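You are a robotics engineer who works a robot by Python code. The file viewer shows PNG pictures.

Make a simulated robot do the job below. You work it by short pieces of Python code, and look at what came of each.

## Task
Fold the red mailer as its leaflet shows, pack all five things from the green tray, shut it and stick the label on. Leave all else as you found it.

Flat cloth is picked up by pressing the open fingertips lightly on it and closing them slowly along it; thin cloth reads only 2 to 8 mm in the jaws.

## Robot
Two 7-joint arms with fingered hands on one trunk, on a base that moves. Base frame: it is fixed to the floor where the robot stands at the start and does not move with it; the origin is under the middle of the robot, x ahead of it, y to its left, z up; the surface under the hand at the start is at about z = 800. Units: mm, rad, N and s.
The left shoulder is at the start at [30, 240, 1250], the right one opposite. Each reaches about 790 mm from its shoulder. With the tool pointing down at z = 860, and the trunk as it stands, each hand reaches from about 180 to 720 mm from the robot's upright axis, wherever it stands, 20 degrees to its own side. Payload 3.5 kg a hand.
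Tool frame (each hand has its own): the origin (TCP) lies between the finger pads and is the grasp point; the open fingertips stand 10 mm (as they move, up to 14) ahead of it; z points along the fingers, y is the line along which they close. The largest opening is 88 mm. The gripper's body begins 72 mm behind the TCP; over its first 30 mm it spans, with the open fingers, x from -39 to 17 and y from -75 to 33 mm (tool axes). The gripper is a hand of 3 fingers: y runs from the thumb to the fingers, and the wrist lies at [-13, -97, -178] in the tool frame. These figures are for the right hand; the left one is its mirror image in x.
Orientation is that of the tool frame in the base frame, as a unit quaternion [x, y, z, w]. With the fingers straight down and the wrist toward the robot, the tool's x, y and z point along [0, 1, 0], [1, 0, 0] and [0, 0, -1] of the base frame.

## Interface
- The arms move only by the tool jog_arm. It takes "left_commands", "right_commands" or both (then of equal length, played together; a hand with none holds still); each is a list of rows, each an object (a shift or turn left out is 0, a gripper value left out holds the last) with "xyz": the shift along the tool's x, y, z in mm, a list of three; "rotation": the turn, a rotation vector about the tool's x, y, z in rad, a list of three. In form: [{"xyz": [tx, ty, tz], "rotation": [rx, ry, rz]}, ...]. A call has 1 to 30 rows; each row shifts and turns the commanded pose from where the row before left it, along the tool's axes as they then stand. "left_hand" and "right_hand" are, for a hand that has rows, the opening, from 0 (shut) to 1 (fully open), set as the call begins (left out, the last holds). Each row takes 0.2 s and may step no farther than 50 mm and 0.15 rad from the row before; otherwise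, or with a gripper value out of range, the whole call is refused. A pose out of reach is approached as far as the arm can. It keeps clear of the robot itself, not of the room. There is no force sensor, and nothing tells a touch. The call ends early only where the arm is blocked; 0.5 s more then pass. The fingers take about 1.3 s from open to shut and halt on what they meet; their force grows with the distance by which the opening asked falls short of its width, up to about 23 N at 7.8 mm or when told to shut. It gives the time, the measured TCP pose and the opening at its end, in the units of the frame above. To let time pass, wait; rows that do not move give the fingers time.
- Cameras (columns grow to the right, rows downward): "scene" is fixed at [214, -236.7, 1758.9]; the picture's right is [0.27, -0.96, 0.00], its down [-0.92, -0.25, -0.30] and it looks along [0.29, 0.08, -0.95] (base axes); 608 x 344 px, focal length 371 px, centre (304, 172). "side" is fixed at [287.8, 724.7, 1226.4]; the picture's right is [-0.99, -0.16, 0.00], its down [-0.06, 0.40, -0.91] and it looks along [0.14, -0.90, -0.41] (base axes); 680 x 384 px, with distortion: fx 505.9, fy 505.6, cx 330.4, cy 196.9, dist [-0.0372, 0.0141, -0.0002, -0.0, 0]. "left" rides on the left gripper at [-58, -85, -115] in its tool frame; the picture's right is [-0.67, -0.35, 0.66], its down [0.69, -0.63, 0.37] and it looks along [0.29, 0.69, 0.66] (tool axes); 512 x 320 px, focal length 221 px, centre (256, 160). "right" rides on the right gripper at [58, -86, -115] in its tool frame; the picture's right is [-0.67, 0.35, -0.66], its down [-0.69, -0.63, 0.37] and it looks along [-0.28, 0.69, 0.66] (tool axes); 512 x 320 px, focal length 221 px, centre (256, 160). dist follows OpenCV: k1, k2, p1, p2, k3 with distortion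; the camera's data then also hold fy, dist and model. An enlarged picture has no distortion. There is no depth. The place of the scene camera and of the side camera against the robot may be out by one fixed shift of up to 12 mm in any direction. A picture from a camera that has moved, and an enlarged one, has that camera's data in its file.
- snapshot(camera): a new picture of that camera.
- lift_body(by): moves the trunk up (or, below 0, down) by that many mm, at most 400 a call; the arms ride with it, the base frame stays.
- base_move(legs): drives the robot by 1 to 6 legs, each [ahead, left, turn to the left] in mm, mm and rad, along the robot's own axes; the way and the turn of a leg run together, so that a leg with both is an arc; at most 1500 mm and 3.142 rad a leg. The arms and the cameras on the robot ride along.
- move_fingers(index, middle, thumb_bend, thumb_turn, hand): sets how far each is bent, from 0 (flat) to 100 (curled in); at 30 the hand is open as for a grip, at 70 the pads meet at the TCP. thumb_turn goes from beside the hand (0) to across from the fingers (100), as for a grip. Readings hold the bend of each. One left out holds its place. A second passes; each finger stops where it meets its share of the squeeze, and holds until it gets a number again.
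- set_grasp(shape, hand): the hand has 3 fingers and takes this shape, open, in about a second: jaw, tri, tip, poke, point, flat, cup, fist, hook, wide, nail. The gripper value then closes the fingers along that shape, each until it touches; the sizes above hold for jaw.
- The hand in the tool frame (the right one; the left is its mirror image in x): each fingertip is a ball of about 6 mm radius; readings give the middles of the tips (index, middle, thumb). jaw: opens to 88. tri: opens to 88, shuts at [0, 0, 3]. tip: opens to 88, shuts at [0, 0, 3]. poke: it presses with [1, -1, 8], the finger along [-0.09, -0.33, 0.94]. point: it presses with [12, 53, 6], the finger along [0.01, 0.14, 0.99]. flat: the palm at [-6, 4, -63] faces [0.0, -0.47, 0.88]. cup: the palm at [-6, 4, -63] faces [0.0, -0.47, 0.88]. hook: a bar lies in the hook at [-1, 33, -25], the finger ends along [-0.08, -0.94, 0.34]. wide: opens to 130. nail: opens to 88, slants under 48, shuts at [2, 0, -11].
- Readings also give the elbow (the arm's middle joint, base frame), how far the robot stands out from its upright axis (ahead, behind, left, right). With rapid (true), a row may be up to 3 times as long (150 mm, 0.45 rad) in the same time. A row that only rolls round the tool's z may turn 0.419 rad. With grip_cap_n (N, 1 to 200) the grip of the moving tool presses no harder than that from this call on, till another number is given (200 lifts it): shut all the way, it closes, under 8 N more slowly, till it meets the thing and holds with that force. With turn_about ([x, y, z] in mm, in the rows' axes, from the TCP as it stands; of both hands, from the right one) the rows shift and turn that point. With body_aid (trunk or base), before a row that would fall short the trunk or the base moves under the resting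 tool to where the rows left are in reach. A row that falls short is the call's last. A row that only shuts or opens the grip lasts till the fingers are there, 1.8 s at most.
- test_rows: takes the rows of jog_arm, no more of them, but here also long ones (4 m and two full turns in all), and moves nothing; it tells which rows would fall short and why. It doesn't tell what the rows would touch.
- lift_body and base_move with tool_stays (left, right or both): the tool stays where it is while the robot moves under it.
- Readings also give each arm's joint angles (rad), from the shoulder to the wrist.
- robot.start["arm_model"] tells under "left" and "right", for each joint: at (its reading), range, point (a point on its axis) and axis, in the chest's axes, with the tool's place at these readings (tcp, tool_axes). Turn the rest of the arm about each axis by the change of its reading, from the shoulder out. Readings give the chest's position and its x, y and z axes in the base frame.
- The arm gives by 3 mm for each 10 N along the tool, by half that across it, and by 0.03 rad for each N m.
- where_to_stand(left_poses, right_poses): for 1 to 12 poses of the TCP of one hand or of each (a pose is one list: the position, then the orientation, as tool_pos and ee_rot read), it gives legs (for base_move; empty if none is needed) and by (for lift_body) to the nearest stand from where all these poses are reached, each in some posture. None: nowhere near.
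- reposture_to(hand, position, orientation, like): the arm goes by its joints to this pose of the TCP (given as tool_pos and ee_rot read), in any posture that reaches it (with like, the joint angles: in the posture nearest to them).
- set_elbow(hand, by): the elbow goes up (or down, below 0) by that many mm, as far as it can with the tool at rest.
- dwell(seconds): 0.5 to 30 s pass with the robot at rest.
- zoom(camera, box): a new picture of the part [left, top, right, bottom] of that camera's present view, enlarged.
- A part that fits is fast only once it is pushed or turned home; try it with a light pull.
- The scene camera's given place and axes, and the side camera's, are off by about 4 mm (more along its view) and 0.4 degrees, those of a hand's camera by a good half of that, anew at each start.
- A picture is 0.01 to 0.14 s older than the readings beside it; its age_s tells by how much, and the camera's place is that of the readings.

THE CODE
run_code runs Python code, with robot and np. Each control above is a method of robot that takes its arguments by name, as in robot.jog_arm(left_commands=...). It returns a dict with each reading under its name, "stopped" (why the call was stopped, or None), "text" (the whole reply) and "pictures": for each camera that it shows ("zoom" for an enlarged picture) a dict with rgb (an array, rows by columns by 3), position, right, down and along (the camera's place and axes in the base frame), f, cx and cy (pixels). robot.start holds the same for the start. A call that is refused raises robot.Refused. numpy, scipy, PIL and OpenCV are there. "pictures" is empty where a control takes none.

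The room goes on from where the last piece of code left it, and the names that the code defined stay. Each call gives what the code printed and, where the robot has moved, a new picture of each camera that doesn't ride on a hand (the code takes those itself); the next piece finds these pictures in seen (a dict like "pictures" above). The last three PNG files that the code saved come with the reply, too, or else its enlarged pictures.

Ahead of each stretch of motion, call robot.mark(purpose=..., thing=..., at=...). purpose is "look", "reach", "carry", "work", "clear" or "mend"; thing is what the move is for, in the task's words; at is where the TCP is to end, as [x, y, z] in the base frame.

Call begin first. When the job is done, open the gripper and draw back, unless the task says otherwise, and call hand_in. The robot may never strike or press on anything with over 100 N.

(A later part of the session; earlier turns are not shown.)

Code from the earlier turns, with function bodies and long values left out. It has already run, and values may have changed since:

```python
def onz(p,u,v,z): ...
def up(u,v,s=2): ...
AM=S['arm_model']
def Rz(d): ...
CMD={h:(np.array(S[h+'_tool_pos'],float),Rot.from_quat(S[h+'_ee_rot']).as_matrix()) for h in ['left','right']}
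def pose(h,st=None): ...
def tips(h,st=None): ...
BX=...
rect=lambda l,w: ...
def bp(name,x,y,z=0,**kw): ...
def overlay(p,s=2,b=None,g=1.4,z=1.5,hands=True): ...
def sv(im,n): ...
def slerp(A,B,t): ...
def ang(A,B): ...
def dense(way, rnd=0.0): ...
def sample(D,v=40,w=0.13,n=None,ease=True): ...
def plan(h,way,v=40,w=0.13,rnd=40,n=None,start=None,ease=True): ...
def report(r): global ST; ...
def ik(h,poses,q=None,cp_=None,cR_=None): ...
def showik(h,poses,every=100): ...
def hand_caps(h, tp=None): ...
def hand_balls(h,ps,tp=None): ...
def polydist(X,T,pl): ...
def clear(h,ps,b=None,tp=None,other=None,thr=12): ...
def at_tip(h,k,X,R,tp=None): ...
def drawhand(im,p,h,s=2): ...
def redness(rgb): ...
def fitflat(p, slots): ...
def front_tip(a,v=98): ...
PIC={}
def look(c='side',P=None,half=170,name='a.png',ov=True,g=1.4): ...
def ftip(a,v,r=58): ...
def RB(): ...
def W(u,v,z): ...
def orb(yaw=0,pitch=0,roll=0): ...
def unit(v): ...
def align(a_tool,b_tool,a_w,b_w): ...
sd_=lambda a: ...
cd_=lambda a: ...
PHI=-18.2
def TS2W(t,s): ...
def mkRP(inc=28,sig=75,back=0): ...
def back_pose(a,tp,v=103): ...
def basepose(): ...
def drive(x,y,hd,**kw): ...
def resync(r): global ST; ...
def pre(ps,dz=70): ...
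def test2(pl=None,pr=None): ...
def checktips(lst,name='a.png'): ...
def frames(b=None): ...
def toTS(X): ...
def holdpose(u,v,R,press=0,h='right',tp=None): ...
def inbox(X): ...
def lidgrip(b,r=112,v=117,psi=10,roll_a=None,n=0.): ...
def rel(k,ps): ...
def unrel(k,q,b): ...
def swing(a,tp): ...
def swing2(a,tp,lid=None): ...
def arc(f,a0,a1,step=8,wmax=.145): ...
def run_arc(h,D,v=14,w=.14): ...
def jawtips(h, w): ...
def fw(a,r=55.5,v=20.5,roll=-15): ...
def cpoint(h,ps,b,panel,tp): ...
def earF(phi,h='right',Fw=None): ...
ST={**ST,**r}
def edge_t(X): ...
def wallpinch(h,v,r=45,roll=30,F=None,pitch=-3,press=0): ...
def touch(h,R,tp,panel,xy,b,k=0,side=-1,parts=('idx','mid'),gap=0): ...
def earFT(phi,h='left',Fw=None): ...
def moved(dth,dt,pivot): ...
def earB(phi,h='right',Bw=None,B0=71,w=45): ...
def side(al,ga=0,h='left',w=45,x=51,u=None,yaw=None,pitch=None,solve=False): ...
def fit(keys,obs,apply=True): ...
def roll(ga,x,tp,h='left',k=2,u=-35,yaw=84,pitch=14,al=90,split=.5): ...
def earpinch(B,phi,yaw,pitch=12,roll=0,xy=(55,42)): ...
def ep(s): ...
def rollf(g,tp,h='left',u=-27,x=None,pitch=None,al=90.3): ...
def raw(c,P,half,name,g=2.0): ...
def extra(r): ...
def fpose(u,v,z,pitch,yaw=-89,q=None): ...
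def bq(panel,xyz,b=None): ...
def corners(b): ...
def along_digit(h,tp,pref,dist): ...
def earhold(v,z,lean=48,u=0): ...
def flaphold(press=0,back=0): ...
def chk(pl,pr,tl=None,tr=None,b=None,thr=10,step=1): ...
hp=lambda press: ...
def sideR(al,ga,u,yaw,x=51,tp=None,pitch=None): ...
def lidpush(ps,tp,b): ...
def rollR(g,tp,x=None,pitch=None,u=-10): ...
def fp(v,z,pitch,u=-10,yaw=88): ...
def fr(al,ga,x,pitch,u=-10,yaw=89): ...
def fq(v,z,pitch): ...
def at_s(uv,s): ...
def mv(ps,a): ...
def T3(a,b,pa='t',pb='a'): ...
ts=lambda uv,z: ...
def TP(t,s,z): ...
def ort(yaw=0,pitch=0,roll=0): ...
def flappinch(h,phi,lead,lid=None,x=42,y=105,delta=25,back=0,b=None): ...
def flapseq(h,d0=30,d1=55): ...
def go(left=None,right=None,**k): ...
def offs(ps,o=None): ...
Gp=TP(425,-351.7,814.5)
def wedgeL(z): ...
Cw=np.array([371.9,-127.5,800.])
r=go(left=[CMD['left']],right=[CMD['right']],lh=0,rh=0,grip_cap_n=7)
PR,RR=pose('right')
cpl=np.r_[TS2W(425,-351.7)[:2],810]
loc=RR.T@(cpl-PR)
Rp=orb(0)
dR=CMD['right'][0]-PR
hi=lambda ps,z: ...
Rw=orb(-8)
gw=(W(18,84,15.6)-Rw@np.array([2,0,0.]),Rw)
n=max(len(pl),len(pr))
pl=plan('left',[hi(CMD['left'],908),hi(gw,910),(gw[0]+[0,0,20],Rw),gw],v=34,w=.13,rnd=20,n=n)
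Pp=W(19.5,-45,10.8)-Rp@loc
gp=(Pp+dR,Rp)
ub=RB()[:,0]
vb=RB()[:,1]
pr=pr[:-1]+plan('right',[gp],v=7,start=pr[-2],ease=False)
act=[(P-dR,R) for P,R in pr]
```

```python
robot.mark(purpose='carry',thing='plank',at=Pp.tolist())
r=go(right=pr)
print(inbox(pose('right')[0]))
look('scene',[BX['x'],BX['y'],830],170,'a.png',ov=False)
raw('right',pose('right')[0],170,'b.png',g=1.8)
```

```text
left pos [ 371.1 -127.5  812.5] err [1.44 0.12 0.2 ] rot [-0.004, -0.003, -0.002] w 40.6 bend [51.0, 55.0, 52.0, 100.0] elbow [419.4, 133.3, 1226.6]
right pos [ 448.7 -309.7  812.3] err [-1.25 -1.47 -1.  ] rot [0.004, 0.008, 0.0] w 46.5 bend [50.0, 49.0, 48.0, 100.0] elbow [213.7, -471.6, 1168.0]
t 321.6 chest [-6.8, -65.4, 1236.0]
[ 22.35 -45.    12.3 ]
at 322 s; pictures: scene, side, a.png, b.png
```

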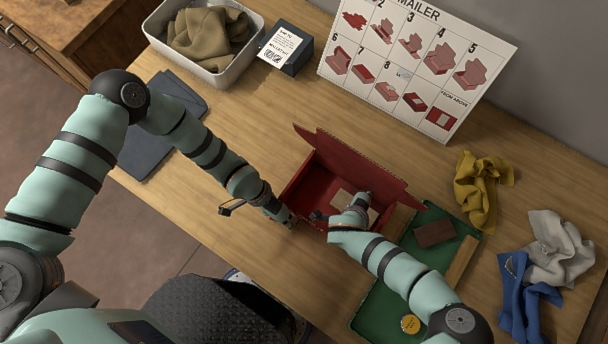

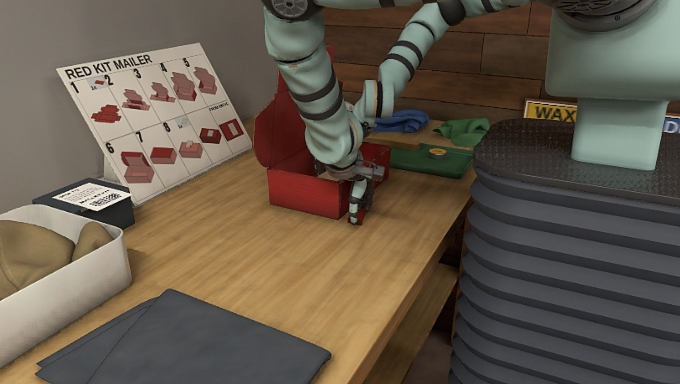

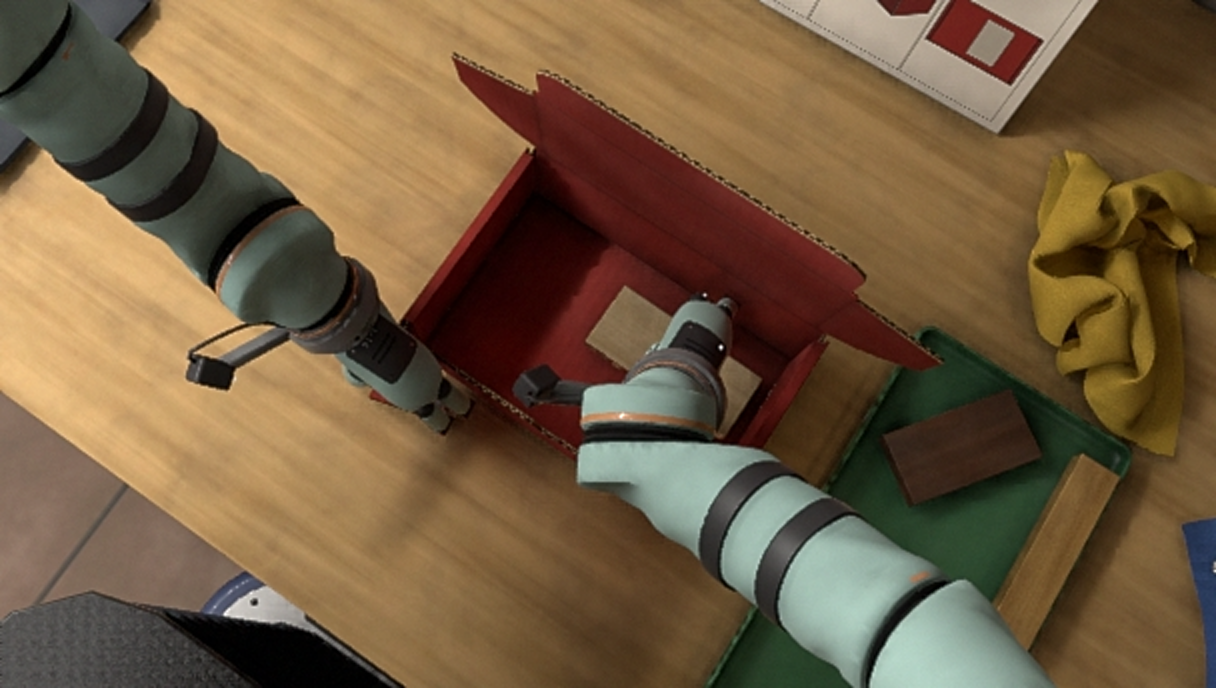

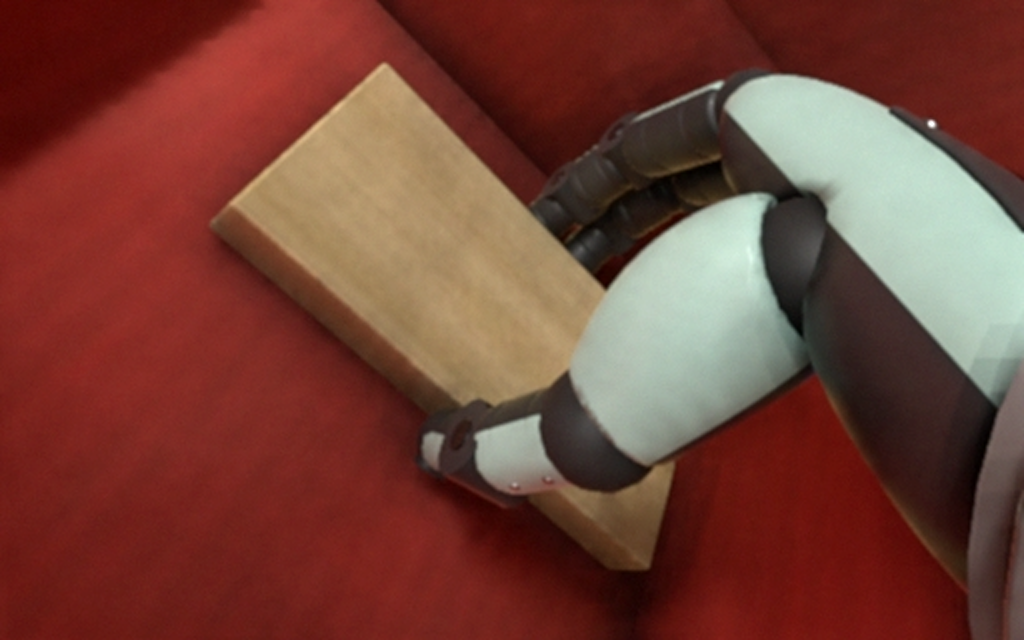

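```python
raw('left',Cw+[0,0,6],70,'c.png',g=1.5)
raw('scene',TP(358.5,-408,819),60,'a.png',g=1.3)
print(ST['left_fingertips'])
```

```text
[[-6.5, 27.3, 3.7], [10.0, 23.5, 3.1], [-0.3, -27.8, 1.9]]
at 322 s; pictures: c.png, a.png
```

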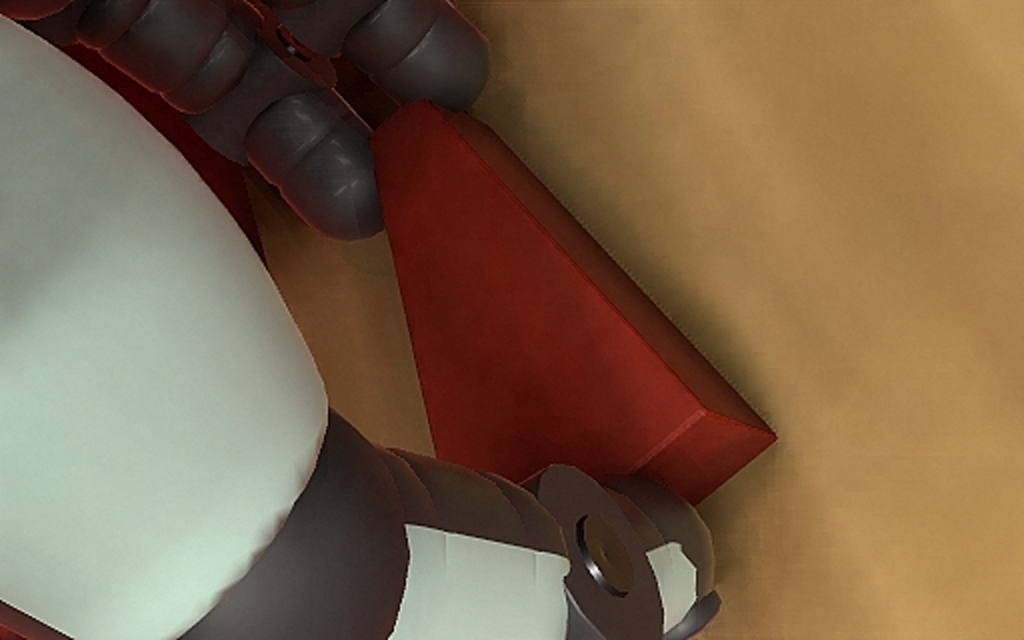

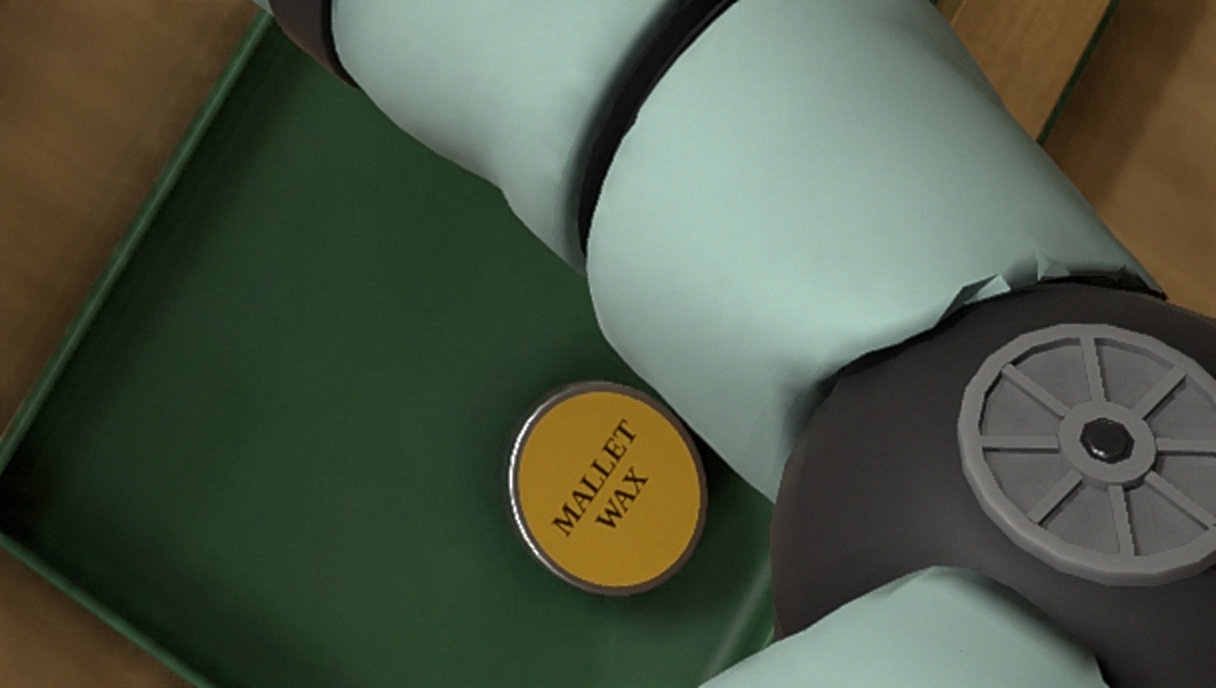

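```python
Xt=onz(PIC['a'],*up(611,489),819);print(toTS(Xt))
Rt=ort(0);Gt=(TP(358.5,-408,814.5)-Rt@np.array([-1.5,0,0]),Rt)
c0=CMD['right']
pr=plan('right',[(c0[0]-4*ub+[0,0,30],c0[1]),hi((c0[0]-14*ub,c0[1]),908),hi(offs(Gt),900),hi(offs(Gt),840)],v=42,rnd=25)
gw=(W(17,84,16.2)-Rw@np.array([2,0,0.]),Rw)
pl=plan('left',[hi(CMD['left'],908),hi((gw[0]-8*ub,Rw),910),(gw[0]+[0,0,20],Rw),gw],v=32,w=.13,rnd=20)
pl=pl[:-1]+plan('left',[gw],v=7,start=pl[-2],ease=False)
print(len(pl),len(pr))
chk(pl,pr,jawtips('left',42),jawtips('right',61),thr=14)
print(test2(pl,pr))
```

```text
[ 357.96 -408.81  819.  ]
18 12
0 L F:mid1 3.9 | R B:mid1 4.3; lid:mid1 5.4
1 L F:mid2 7.7 | R lid:mid1 6.2
13 L lid:mid1 12.0 | R 
14 L lid:mid1 12.4 | R 
15 L base:mid3 13.8; B:mid1 11.0 | R 
16 L base:mid3 7.7; B:mid1 10.7; table:mid3 10.7 | R 
17 L base:mid3 1.6; B:mid1 10.3; sL:palm 14.0; iL:mid1 13.2; table:mid3 4.6 | R 
every row is in reach
at 322 s; pictures: scene, side
```

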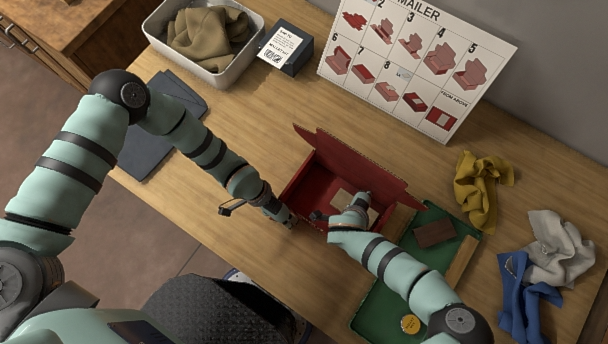

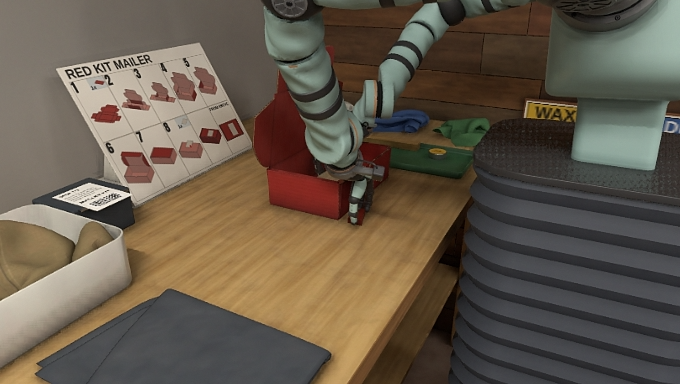

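```python
pr=plan('right',[(c0[0]-4*ub+[0,0,30],c0[1]),hi((c0[0]-14*ub,c0[1]),908),hi(offs(Gt),900),hi(offs(Gt),840)],v=40,rnd=25,ease=True)
pr=pr+plan('right',[offs(Gt)],v=12,start=pr[-1],ease=False)
robot.mark(purpose='clear',thing='plank',at=pose('right')[0].tolist())
r=go(right=[CMD['right']],rh=0.70,quiet=True);print(ST['right_width'])
robot.mark(purpose='carry',thing='wedge (left hand), right hand on to the tin',at=gw[0].tolist())
r=go(left=pl,right=pr)
print(inbox(pose('left')[0]),toTS(pose('right')[0]))
look('scene',[BX['x'],BX['y'],830],170,'a.png',ov=False)
raw('right',pose('right')[0],90,'b.png',g=1.6)
raw('left',pose('left')[0],120,'c.png',g=2)
```

```text
61.6
left pos [ 485.1 -189.6  817.9] err [-0.45 -1.59  1.7 ] rot [-0.004, -0.0, -0.006] w 39.1 bend [51.0, 54.0, 52.0, 100.0] elbow [405.8, 45.6, 1222.7]
right pos [ 213.8 -499.6  813.3] err [-2.4  -2.46  0.8 ] rot [-0.004, -0.005, -0.002] w 61.2 bend [42.0, 42.0, 42.0, 99.0] elbow [2.6, -605.4, 1221.2]
t 327.0 chest [-8.1, -66.7, 1234.8]
[16.83 80.37 17.9 ] [ 359.15 -407.83  813.3 ]
at 327 s; pictures: scene, side, a.png, b.png, c.png
```

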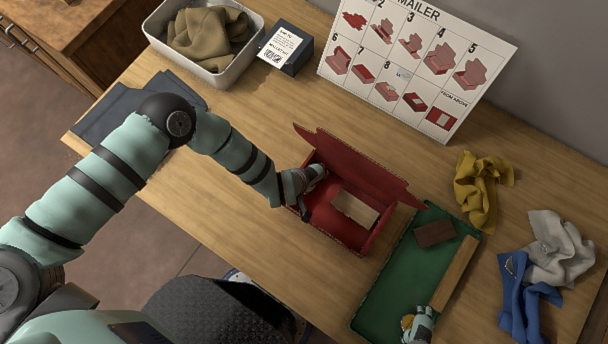

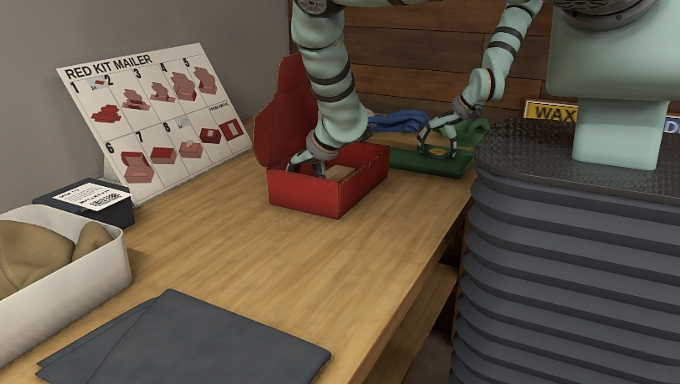

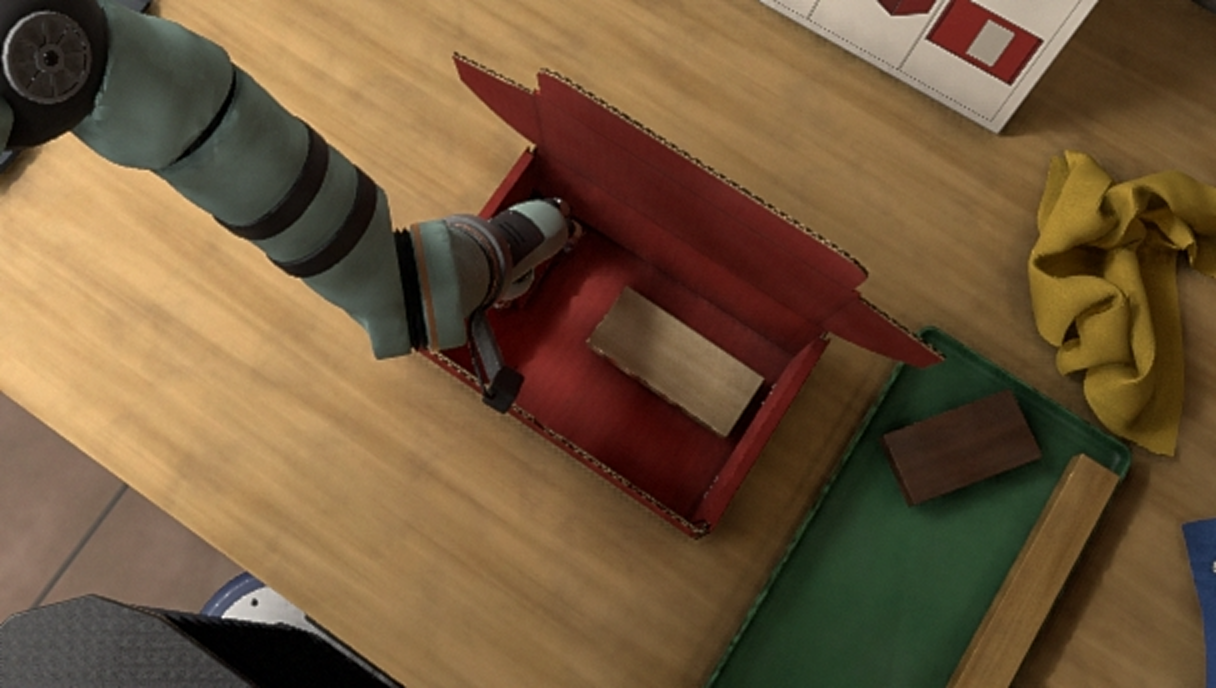

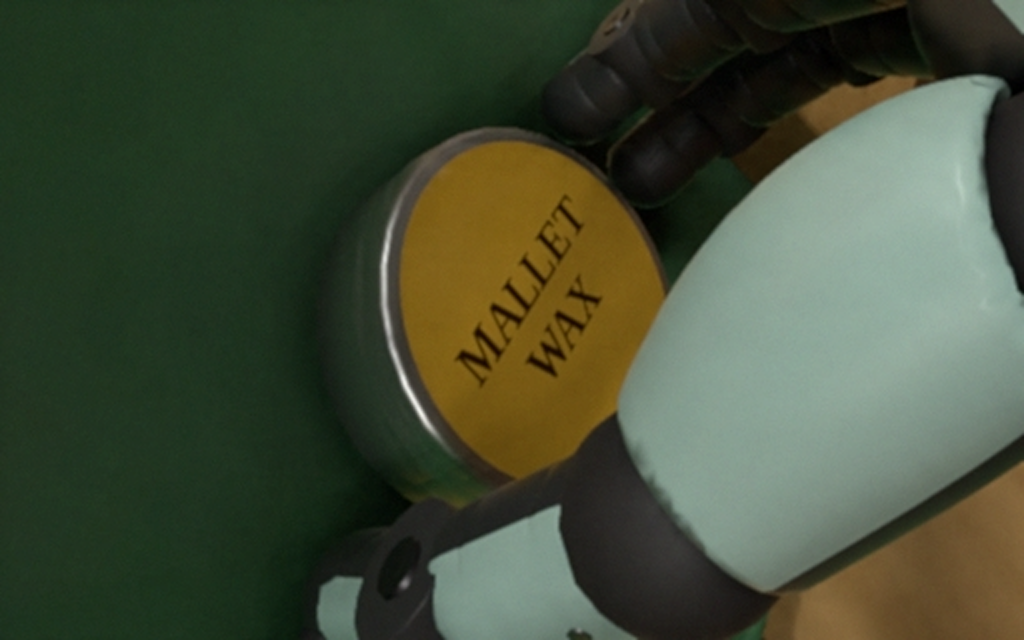

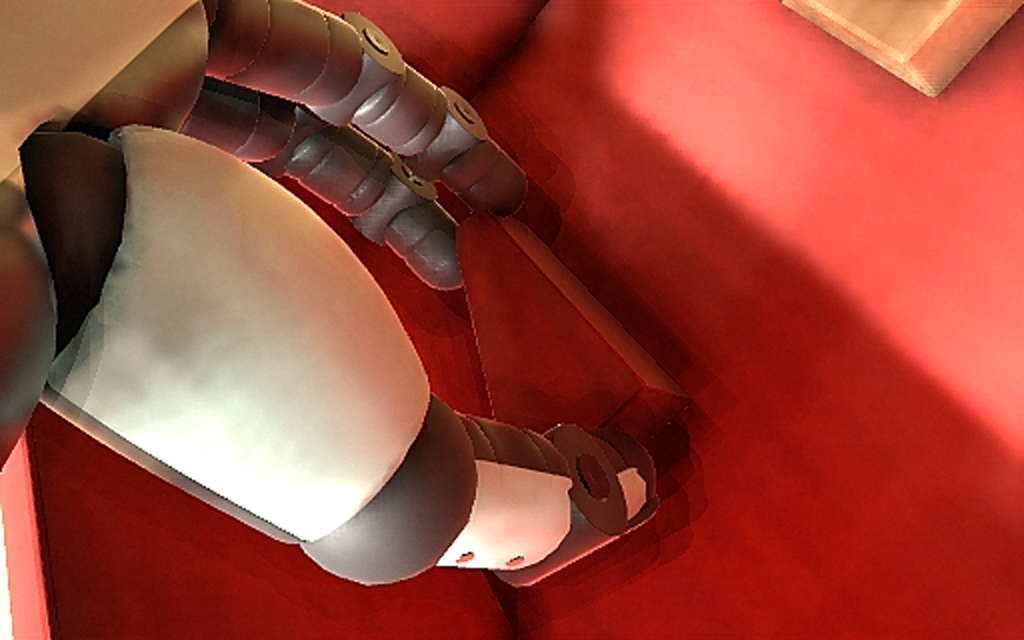

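```python
cl=CMD['left']
robot.mark(purpose='carry',thing='wedge (left hand); right hand grips the tin',at=(pose('left')[0]+[0,0,-3]).tolist())
r=go(left=[(cl[0]+2*vb+[0,0,-2.8],cl[1])],right=[CMD['right']],rh=0,quiet=True)
print(ST['left_width'],ST['right_width'],ST['time_s'])
robot.mark(purpose='clear',thing='wedge',at=pose('left')[0].tolist())
r=go(left=[CMD['left']],lh=0.66)
raw('right',pose('right')[0],90,'b.png',g=1.6)
raw('left',pose('left')[0],120,'c.png',g=1.6)
for p in flapseq('left'): print(inbox(p[0]),RB().T@p[1][:,2],RB().T@p[1][:,1])
```

```text
39.5 46.7 327.8
left pos [ 485.6 -187.7  814.1] err [-0.61 -1.58  0.7 ] rot [-0.004, -0.0, -0.006] w 57.7 bend [44.0, 44.0, 44.0, 99.0] elbow [406.7, 48.4, 1220.8]
right pos [ 213.8 -499.5  813.6] err [-2.4  -2.36  1.1 ] rot [-0.0, -0.003, -0.001] w 39.9 bend [53.0, 54.0, 51.0, 100.0] elbow [2.6, -605.4, 1221.2]
t 329.4 chest [-8.1, -66.7, 1234.8]
[ 47.78 201.29 205.09] [ 0.35 -0.81 -0.46] [0.93 0.34 0.11]
[ 67.27 156.53 179.75] [ 0.35 -0.81 -0.46] [0.93 0.34 0.11]
[ 37.01 143.73 176.07] [ 0.67 -0.61 -0.42] [0.7  0.71 0.09]
[ 24.62 108.16 174.57] [ 0.86 -0.31 -0.4 ] [0.36 0.93 0.04]
[-23.28 107.9  124.06] [ 0.95 -0.21 -0.24] [0.26 0.93 0.24]
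at 329 s; pictures: scene, side, b.png, c.png
```

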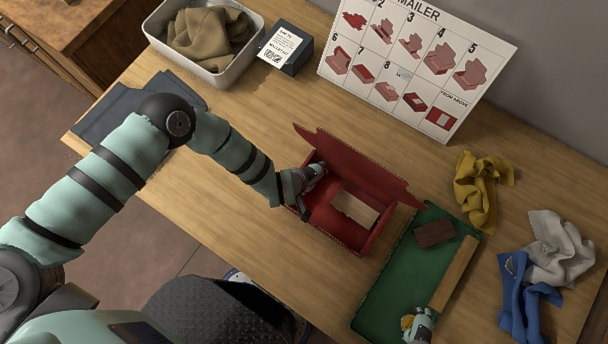

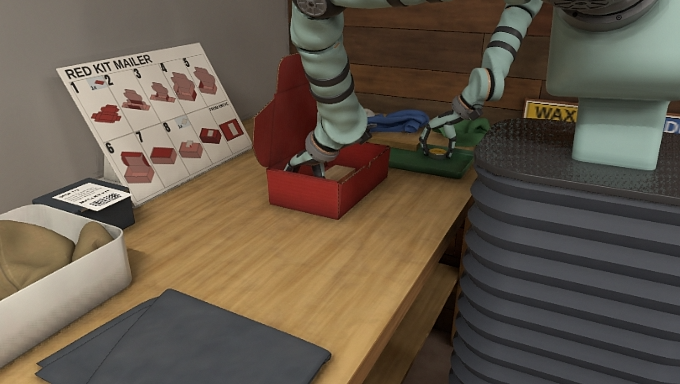

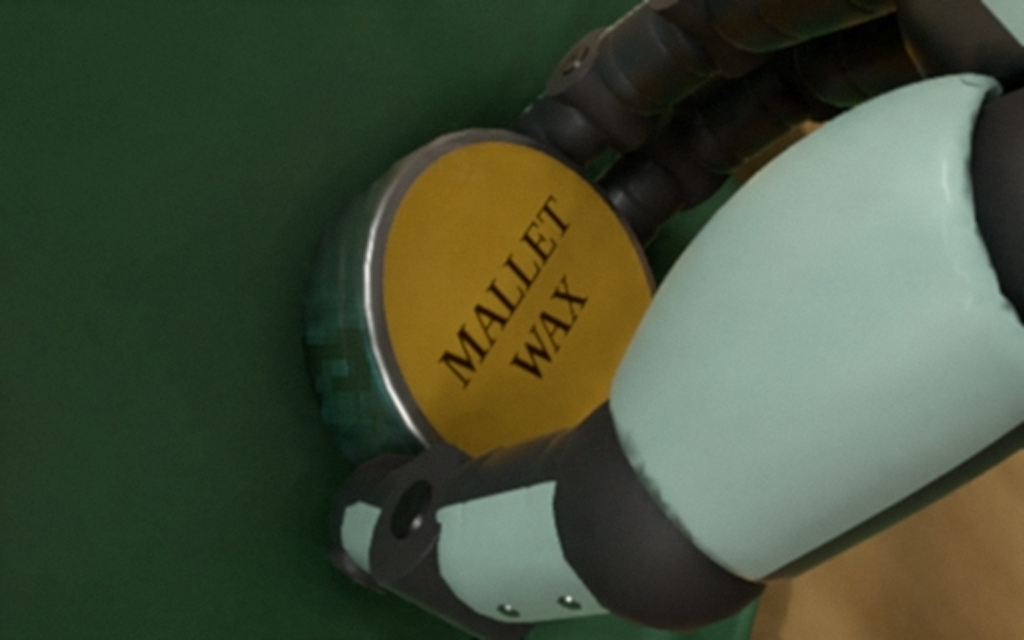

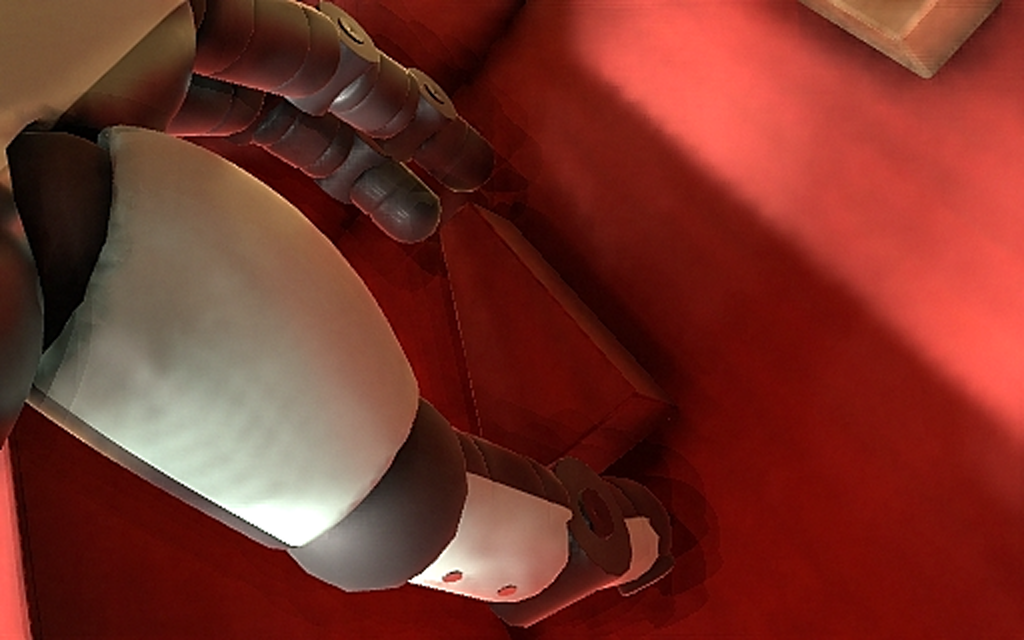

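```python
PR,RR=pose('right');Xt=onz(PIC['b'],*up(518,296),819);loct=RR.T@(Xt-PR);print('tin in tool',loct)
c=PIC['c'];print('wedge corners',[inbox(onz(c,*up(*q),814.5)) for q in[(441,222),(478,203),(638,394)]],'plank',inbox(onz(c,*up(930,78),803)))
loct[2]=0
Pt=W(20,43.5,14.2)-Rp@loct;gt=(Pt+[1.2,1.5,0.8],Rp)
pr=plan('right',[hi(CMD['right'],905),hi((gt[0]-14*ub,Rp),910),(gt[0]+[0,0,20],Rp),gt],v=38,rnd=22)
pr=pr[:-1]+plan('right',[gt],v=7,start=pr[-2],ease=False)
cl=CMD['left'];wait=flappinch('left',0,20,back=75,delta=30)
pl=plan('left',[(cl[0]+[0,0,25],cl[1]),hi((cl[0]-12*ub,cl[1]),915),(W(10,170,175),slerp(cl[1],wait[1],.5)),wait],v=40,w=.13,rnd=30)
print(len(pl),len(pr))
chk(pl,pr,jawtips('left',58),jawtips('right',40),thr=14)
print(test2(pl,pr))
```

```text
tin in tool [ 3.98 -1.   -5.4 ]
wedge corners [array([43.58, 82.51, 14.5 ]), array([39.43, 74.93, 14.5 ]), array([-7.45, 73.82, 14.5 ])] plank [-1.63 16.24  3.  ]
13 18
0 L B:mid1 7.3; lid:mid1 8.7 | R 
1 L lid:mid1 8.7 | R 
2 L lid:mid1 9.4 | R 
3 L lid:mid1 9.7; flL:mid1 8.3 | R 
4 L flL:mid1 7.2 | R 
5 L flL:mid1 6.3 | R 
6 L flL:mid2 7.2 | R 
7 L flL:idx2 7.5 | R 
8 L flL:idx3 7.2 | R 
13 L  | R lid:mid1 11.1
14 L  | R B:mid1 7.4; lid:mid1 12.7
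15 L  | R base:mid3 10.1; B:mid1 7.1; table:mid3 13.1
16 L  | R base:mid3 5.3; B:mid1 6.8; table:mid3 8.3
17 L  | R base:mid3 0.5; B:mid1 6.4; table:mid3 3.5
every row is in reach
at 329 s; pictures: scene, side
```

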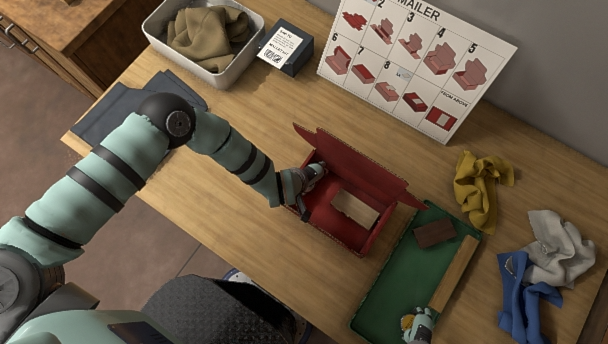

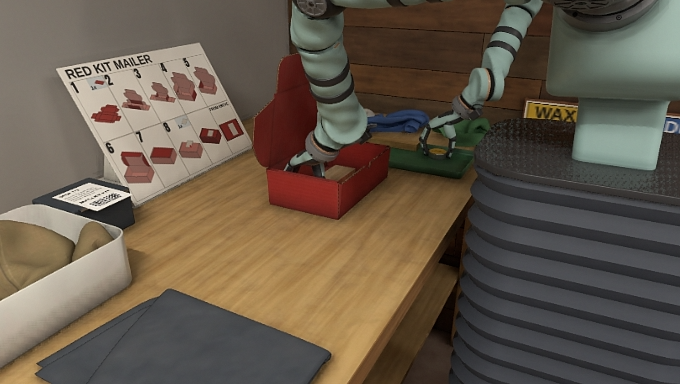

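```python
Pt=W(20,45,14.0)-Rp@loct;gt=(Pt+[1.2,1.5,0.8],Rp)
pr=plan('right',[hi(CMD['right'],905),hi((gt[0]-14*ub,Rp),910),(gt[0]+[0,0,20],Rp),gt],v=38,rnd=22)
pr=pr[:-1]+plan('right',[gt],v=7,start=pr[-2],ease=False)
pl=plan('left',[(cl[0]+[0,0,25],cl[1]),hi((cl[0]-18*ub,cl[1]),915),(W(-2,175,175),slerp(cl[1],wait[1],.5)),wait],v=40,w=.13,rnd=30)
chk(pl,pr,jawtips('left',58),jawtips('right',40),thr=10)
robot.mark(purpose='carry',thing='tin (left hand draws out of the box)',at=Pt.tolist())
r=go(left=pl,right=pr)
print(inbox(pose('right')[0]))
look('scene',[BX['x'],BX['y'],830],170,'a.png',ov=False)
raw('right',pose('right')[0],150,'b.png',g=1.8)
raw('scene',TP(520,-400,815),110,'c.png',g=1.5)
```

```text
0 L B:mid1 7.6; lid:mid1 8.9 | R 
14 L  | R B:mid1 7.4
15 L  | R base:mid3 9.9; B:mid1 7.1
16 L  | R base:mid3 5.1; B:mid1 6.8; table:mid3 8.1
17 L  | R base:mid3 0.3; B:mid1 6.4; table:mid3 3.3
left pos [ 554.1  -66.  1017.3] err [0.95 2.1  3.  ] rot [-0.004, -0.007, -0.003] w 57.7 bend [44.0, 44.0, 44.0, 99.0] elbow [329.3, 344.6, 1166.6]
right pos [ 476.7 -228.3  814. ] err [-0.47 -1.7  -0.8 ] rot [0.0, 0.003, 0.0] w 39.7 bend [53.0, 54.0, 51.0, 100.0] elbow [240.5, -406.7, 1153.1]
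t 334.2 chest [-6.4, -64.1, 1236.0]
[21.75 41.08 14.  ]
at 334 s; pictures: scene, side, a.png, b.png, c.png
```

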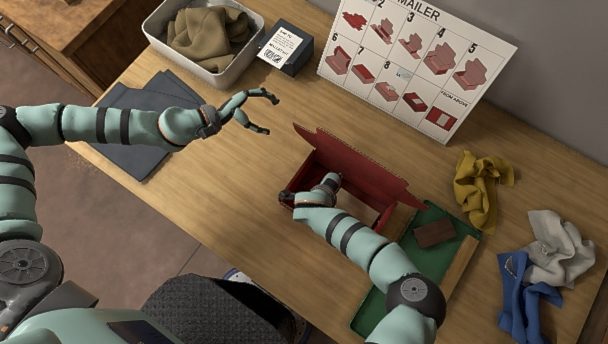

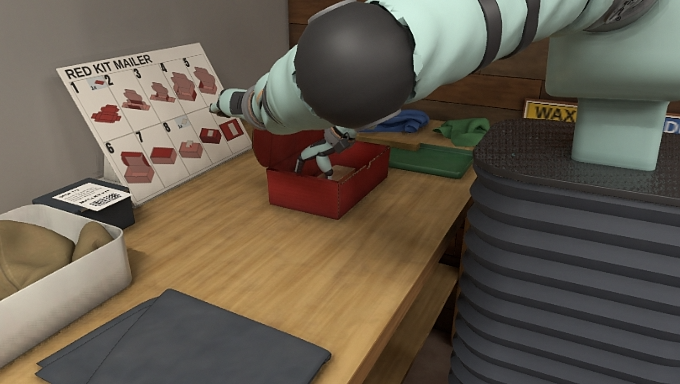

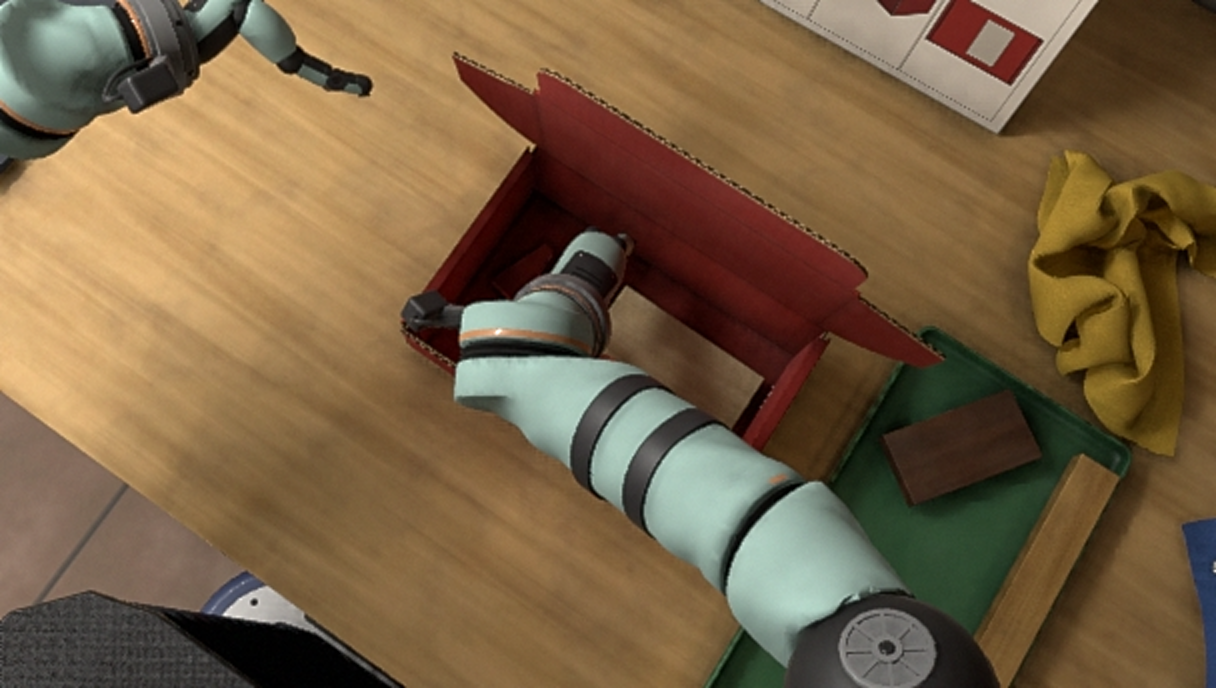

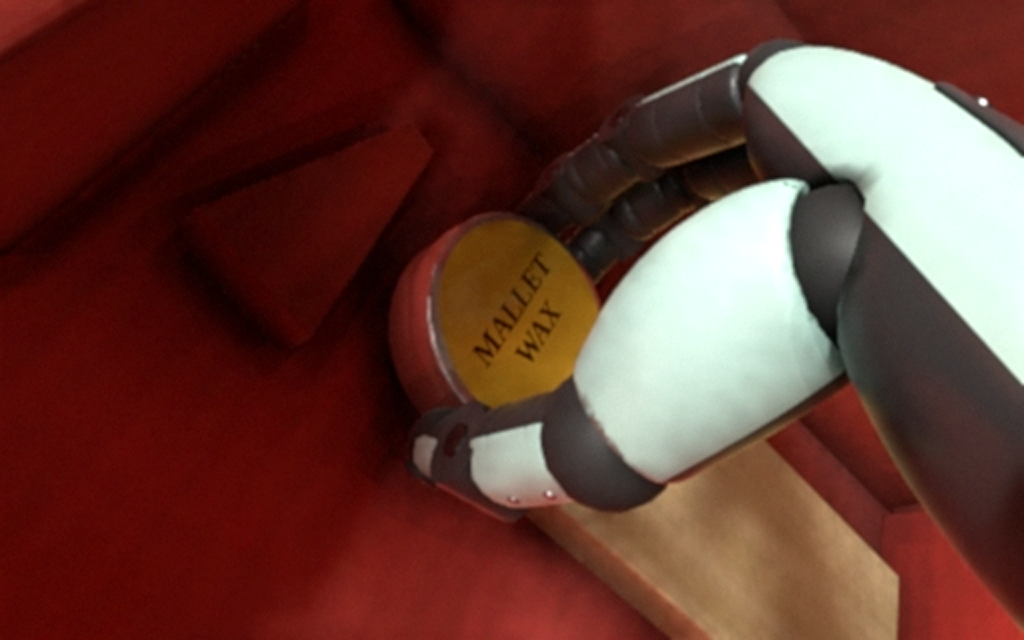

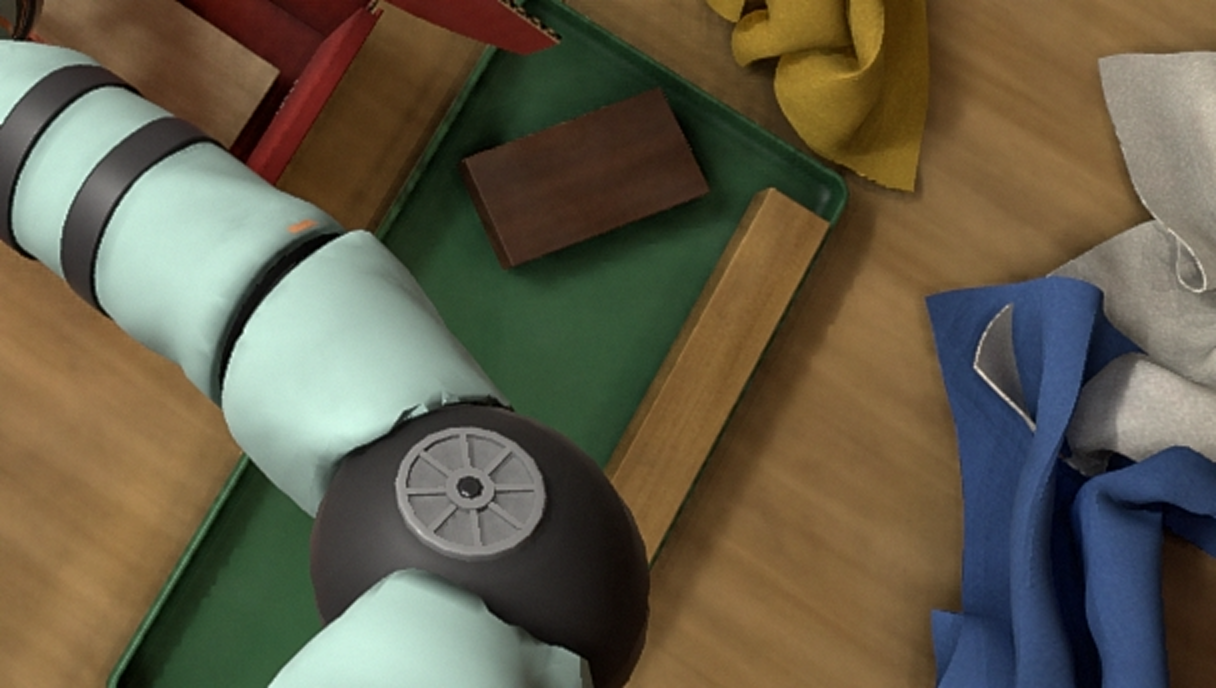

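```python
c=PIC['c']
for q in [(772,188),(831,222),(648,562),(608,482)]: print(toTS(onz(c,*up(*q),821.5)))
for q in [(468,157),(660,88),(710,191),(513,266)]: print('block',toTS(onz(c,*up(*q),820)))
Rs=ort(90);sb=Rz(PHI)[:,1];tb=Rz(PHI)[:,0]
th=jawtips('right',37)[2];print(th)
def thumb_at(t,s,z): return (TP(t,s,z)-Rs@th,Rs)
s1=thumb_at(520.5,-464,825.5)
c0=CMD['right']
p1=plan('right',[(c0[0]-4*ub+[0,0,30],c0[1]),hi((c0[0]-16*ub,c0[1]),908)],v=40,rnd=20)
pr=plan('right',[(c0[0]-4*ub+[0,0,30],c0[1]),hi((c0[0]-20*ub,c0[1]),910),(W(-5,-170,112),ort(45)),hi(offs(s1),885),hi(offs(s1),850)],v=42,w=.14,rnd=30)
print(len(pr));chk(None,pr,None,jawtips('right',55),thr=14);print(test2(None,pr))
for q,e,w_,er in ik('right',pr[::3]+pr[-1:]):print(q,er)
```

```text
[ 622.8  -427.39  821.5 ]
[ 623.72 -456.51  821.5 ]
[ 446.94 -454.15  821.5 ]
[ 466.86 -424.43  821.5 ]
block [ 558.78 -305.32  820.  ]
block [ 636.41 -364.1   820.  ]
block [ 606.4  -404.85  820.  ]
block [ 526.6  -345.93  820.  ]
[  0.   -25.13   4.18]
15
0 L  | R B:mid1 7.8; lid:mid1 8.1
1 L  | R lid:mid1 12.3
every row is in reach
[ 1.36  0.38 -1.76  1.47  0.98 -1.29  2.19] 1.4012456960523717e-05
[ 1.48  0.72 -1.77  1.85  0.96 -1.17  2.  ] 1.569966980951198e-05
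[ 1.52  1.08 -1.96  1.91  0.78 -0.49  1.32] 0.0004242277674287906
[ 1.79  1.   -2.57  1.62  0.62  0.41  0.81] 2.472346489273781e-05
[ 1.59  0.96 -2.55  1.11  0.03  1.08  0.63] 1.8827817456059797e-05
[ 1.4   0.84 -2.54  0.78 -0.02  1.34  0.45] 4.0274378792465975e-05
at 334 s; pictures: scene, side
```

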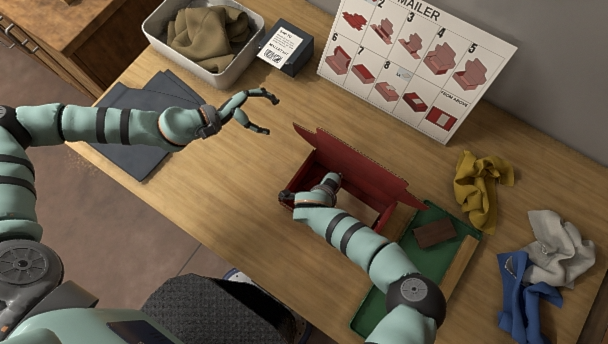

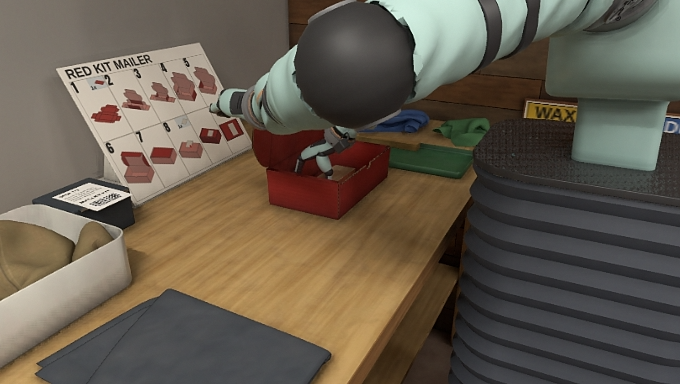

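```python
print(np.array(AM['right']['range']))
robot.mark(purpose='clear',thing='tin',at=pose('right')[0].tolist())
r=go(right=[CMD['right']],rh=0.63,quiet=True);print(ST['right_width'])
robot.mark(purpose='reach',thing='long stick',at=s1[0].tolist())
r=go(right=pr[:3],quiet=True)
r=go(right=pr[3:],rh=37/88)
print(toTS(pose('right')[0]),[toTS(x) for x in tips('right')])
look('scene',[BX['x'],BX['y'],830],170,'a.png',ov=False)
raw('right',TP(520,-440,820),150,'b.png',g=1.6)
raw('scene',TP(520,-400,815),110,'c.png',g=1.5)
```

```text
[[-1.15  2.97]
 [-0.4   2.57]
 [-2.57  2.57]
 [ 0.03  2.51]
 [-2.86  2.86]
 [-2.86  2.86]
 [-3.    3.  ]]
54.6
left pos [ 553.6  -67.1 1017. ] err [0.45 1.   2.7 ] rot [-0.006, -0.003, -0.004] w 57.7 bend [44.0, 44.0, 44.0, 99.0] elbow [329.9, 346.8, 1163.0]
right pos [ 357.6 -581.3  850.7] err [-2.39 -2.82  0.7 ] rot [0.0, 0.0, -0.002] w 37.3 bend [53.0, 53.0, 53.0, 100.0] elbow [145.7, -555.9, 1208.9]
t 340.0 chest [-6.3, -66.1, 1233.5]
[ 521.27 -440.53  850.7 ] [array([ 516.11, -415.72,  846.9 ]), array([ 529.71, -416.14,  847.7 ]), array([ 521.53, -464.73,  848.2 ])]
at 340 s; pictures: scene, side, a.png, b.png, c.png
```

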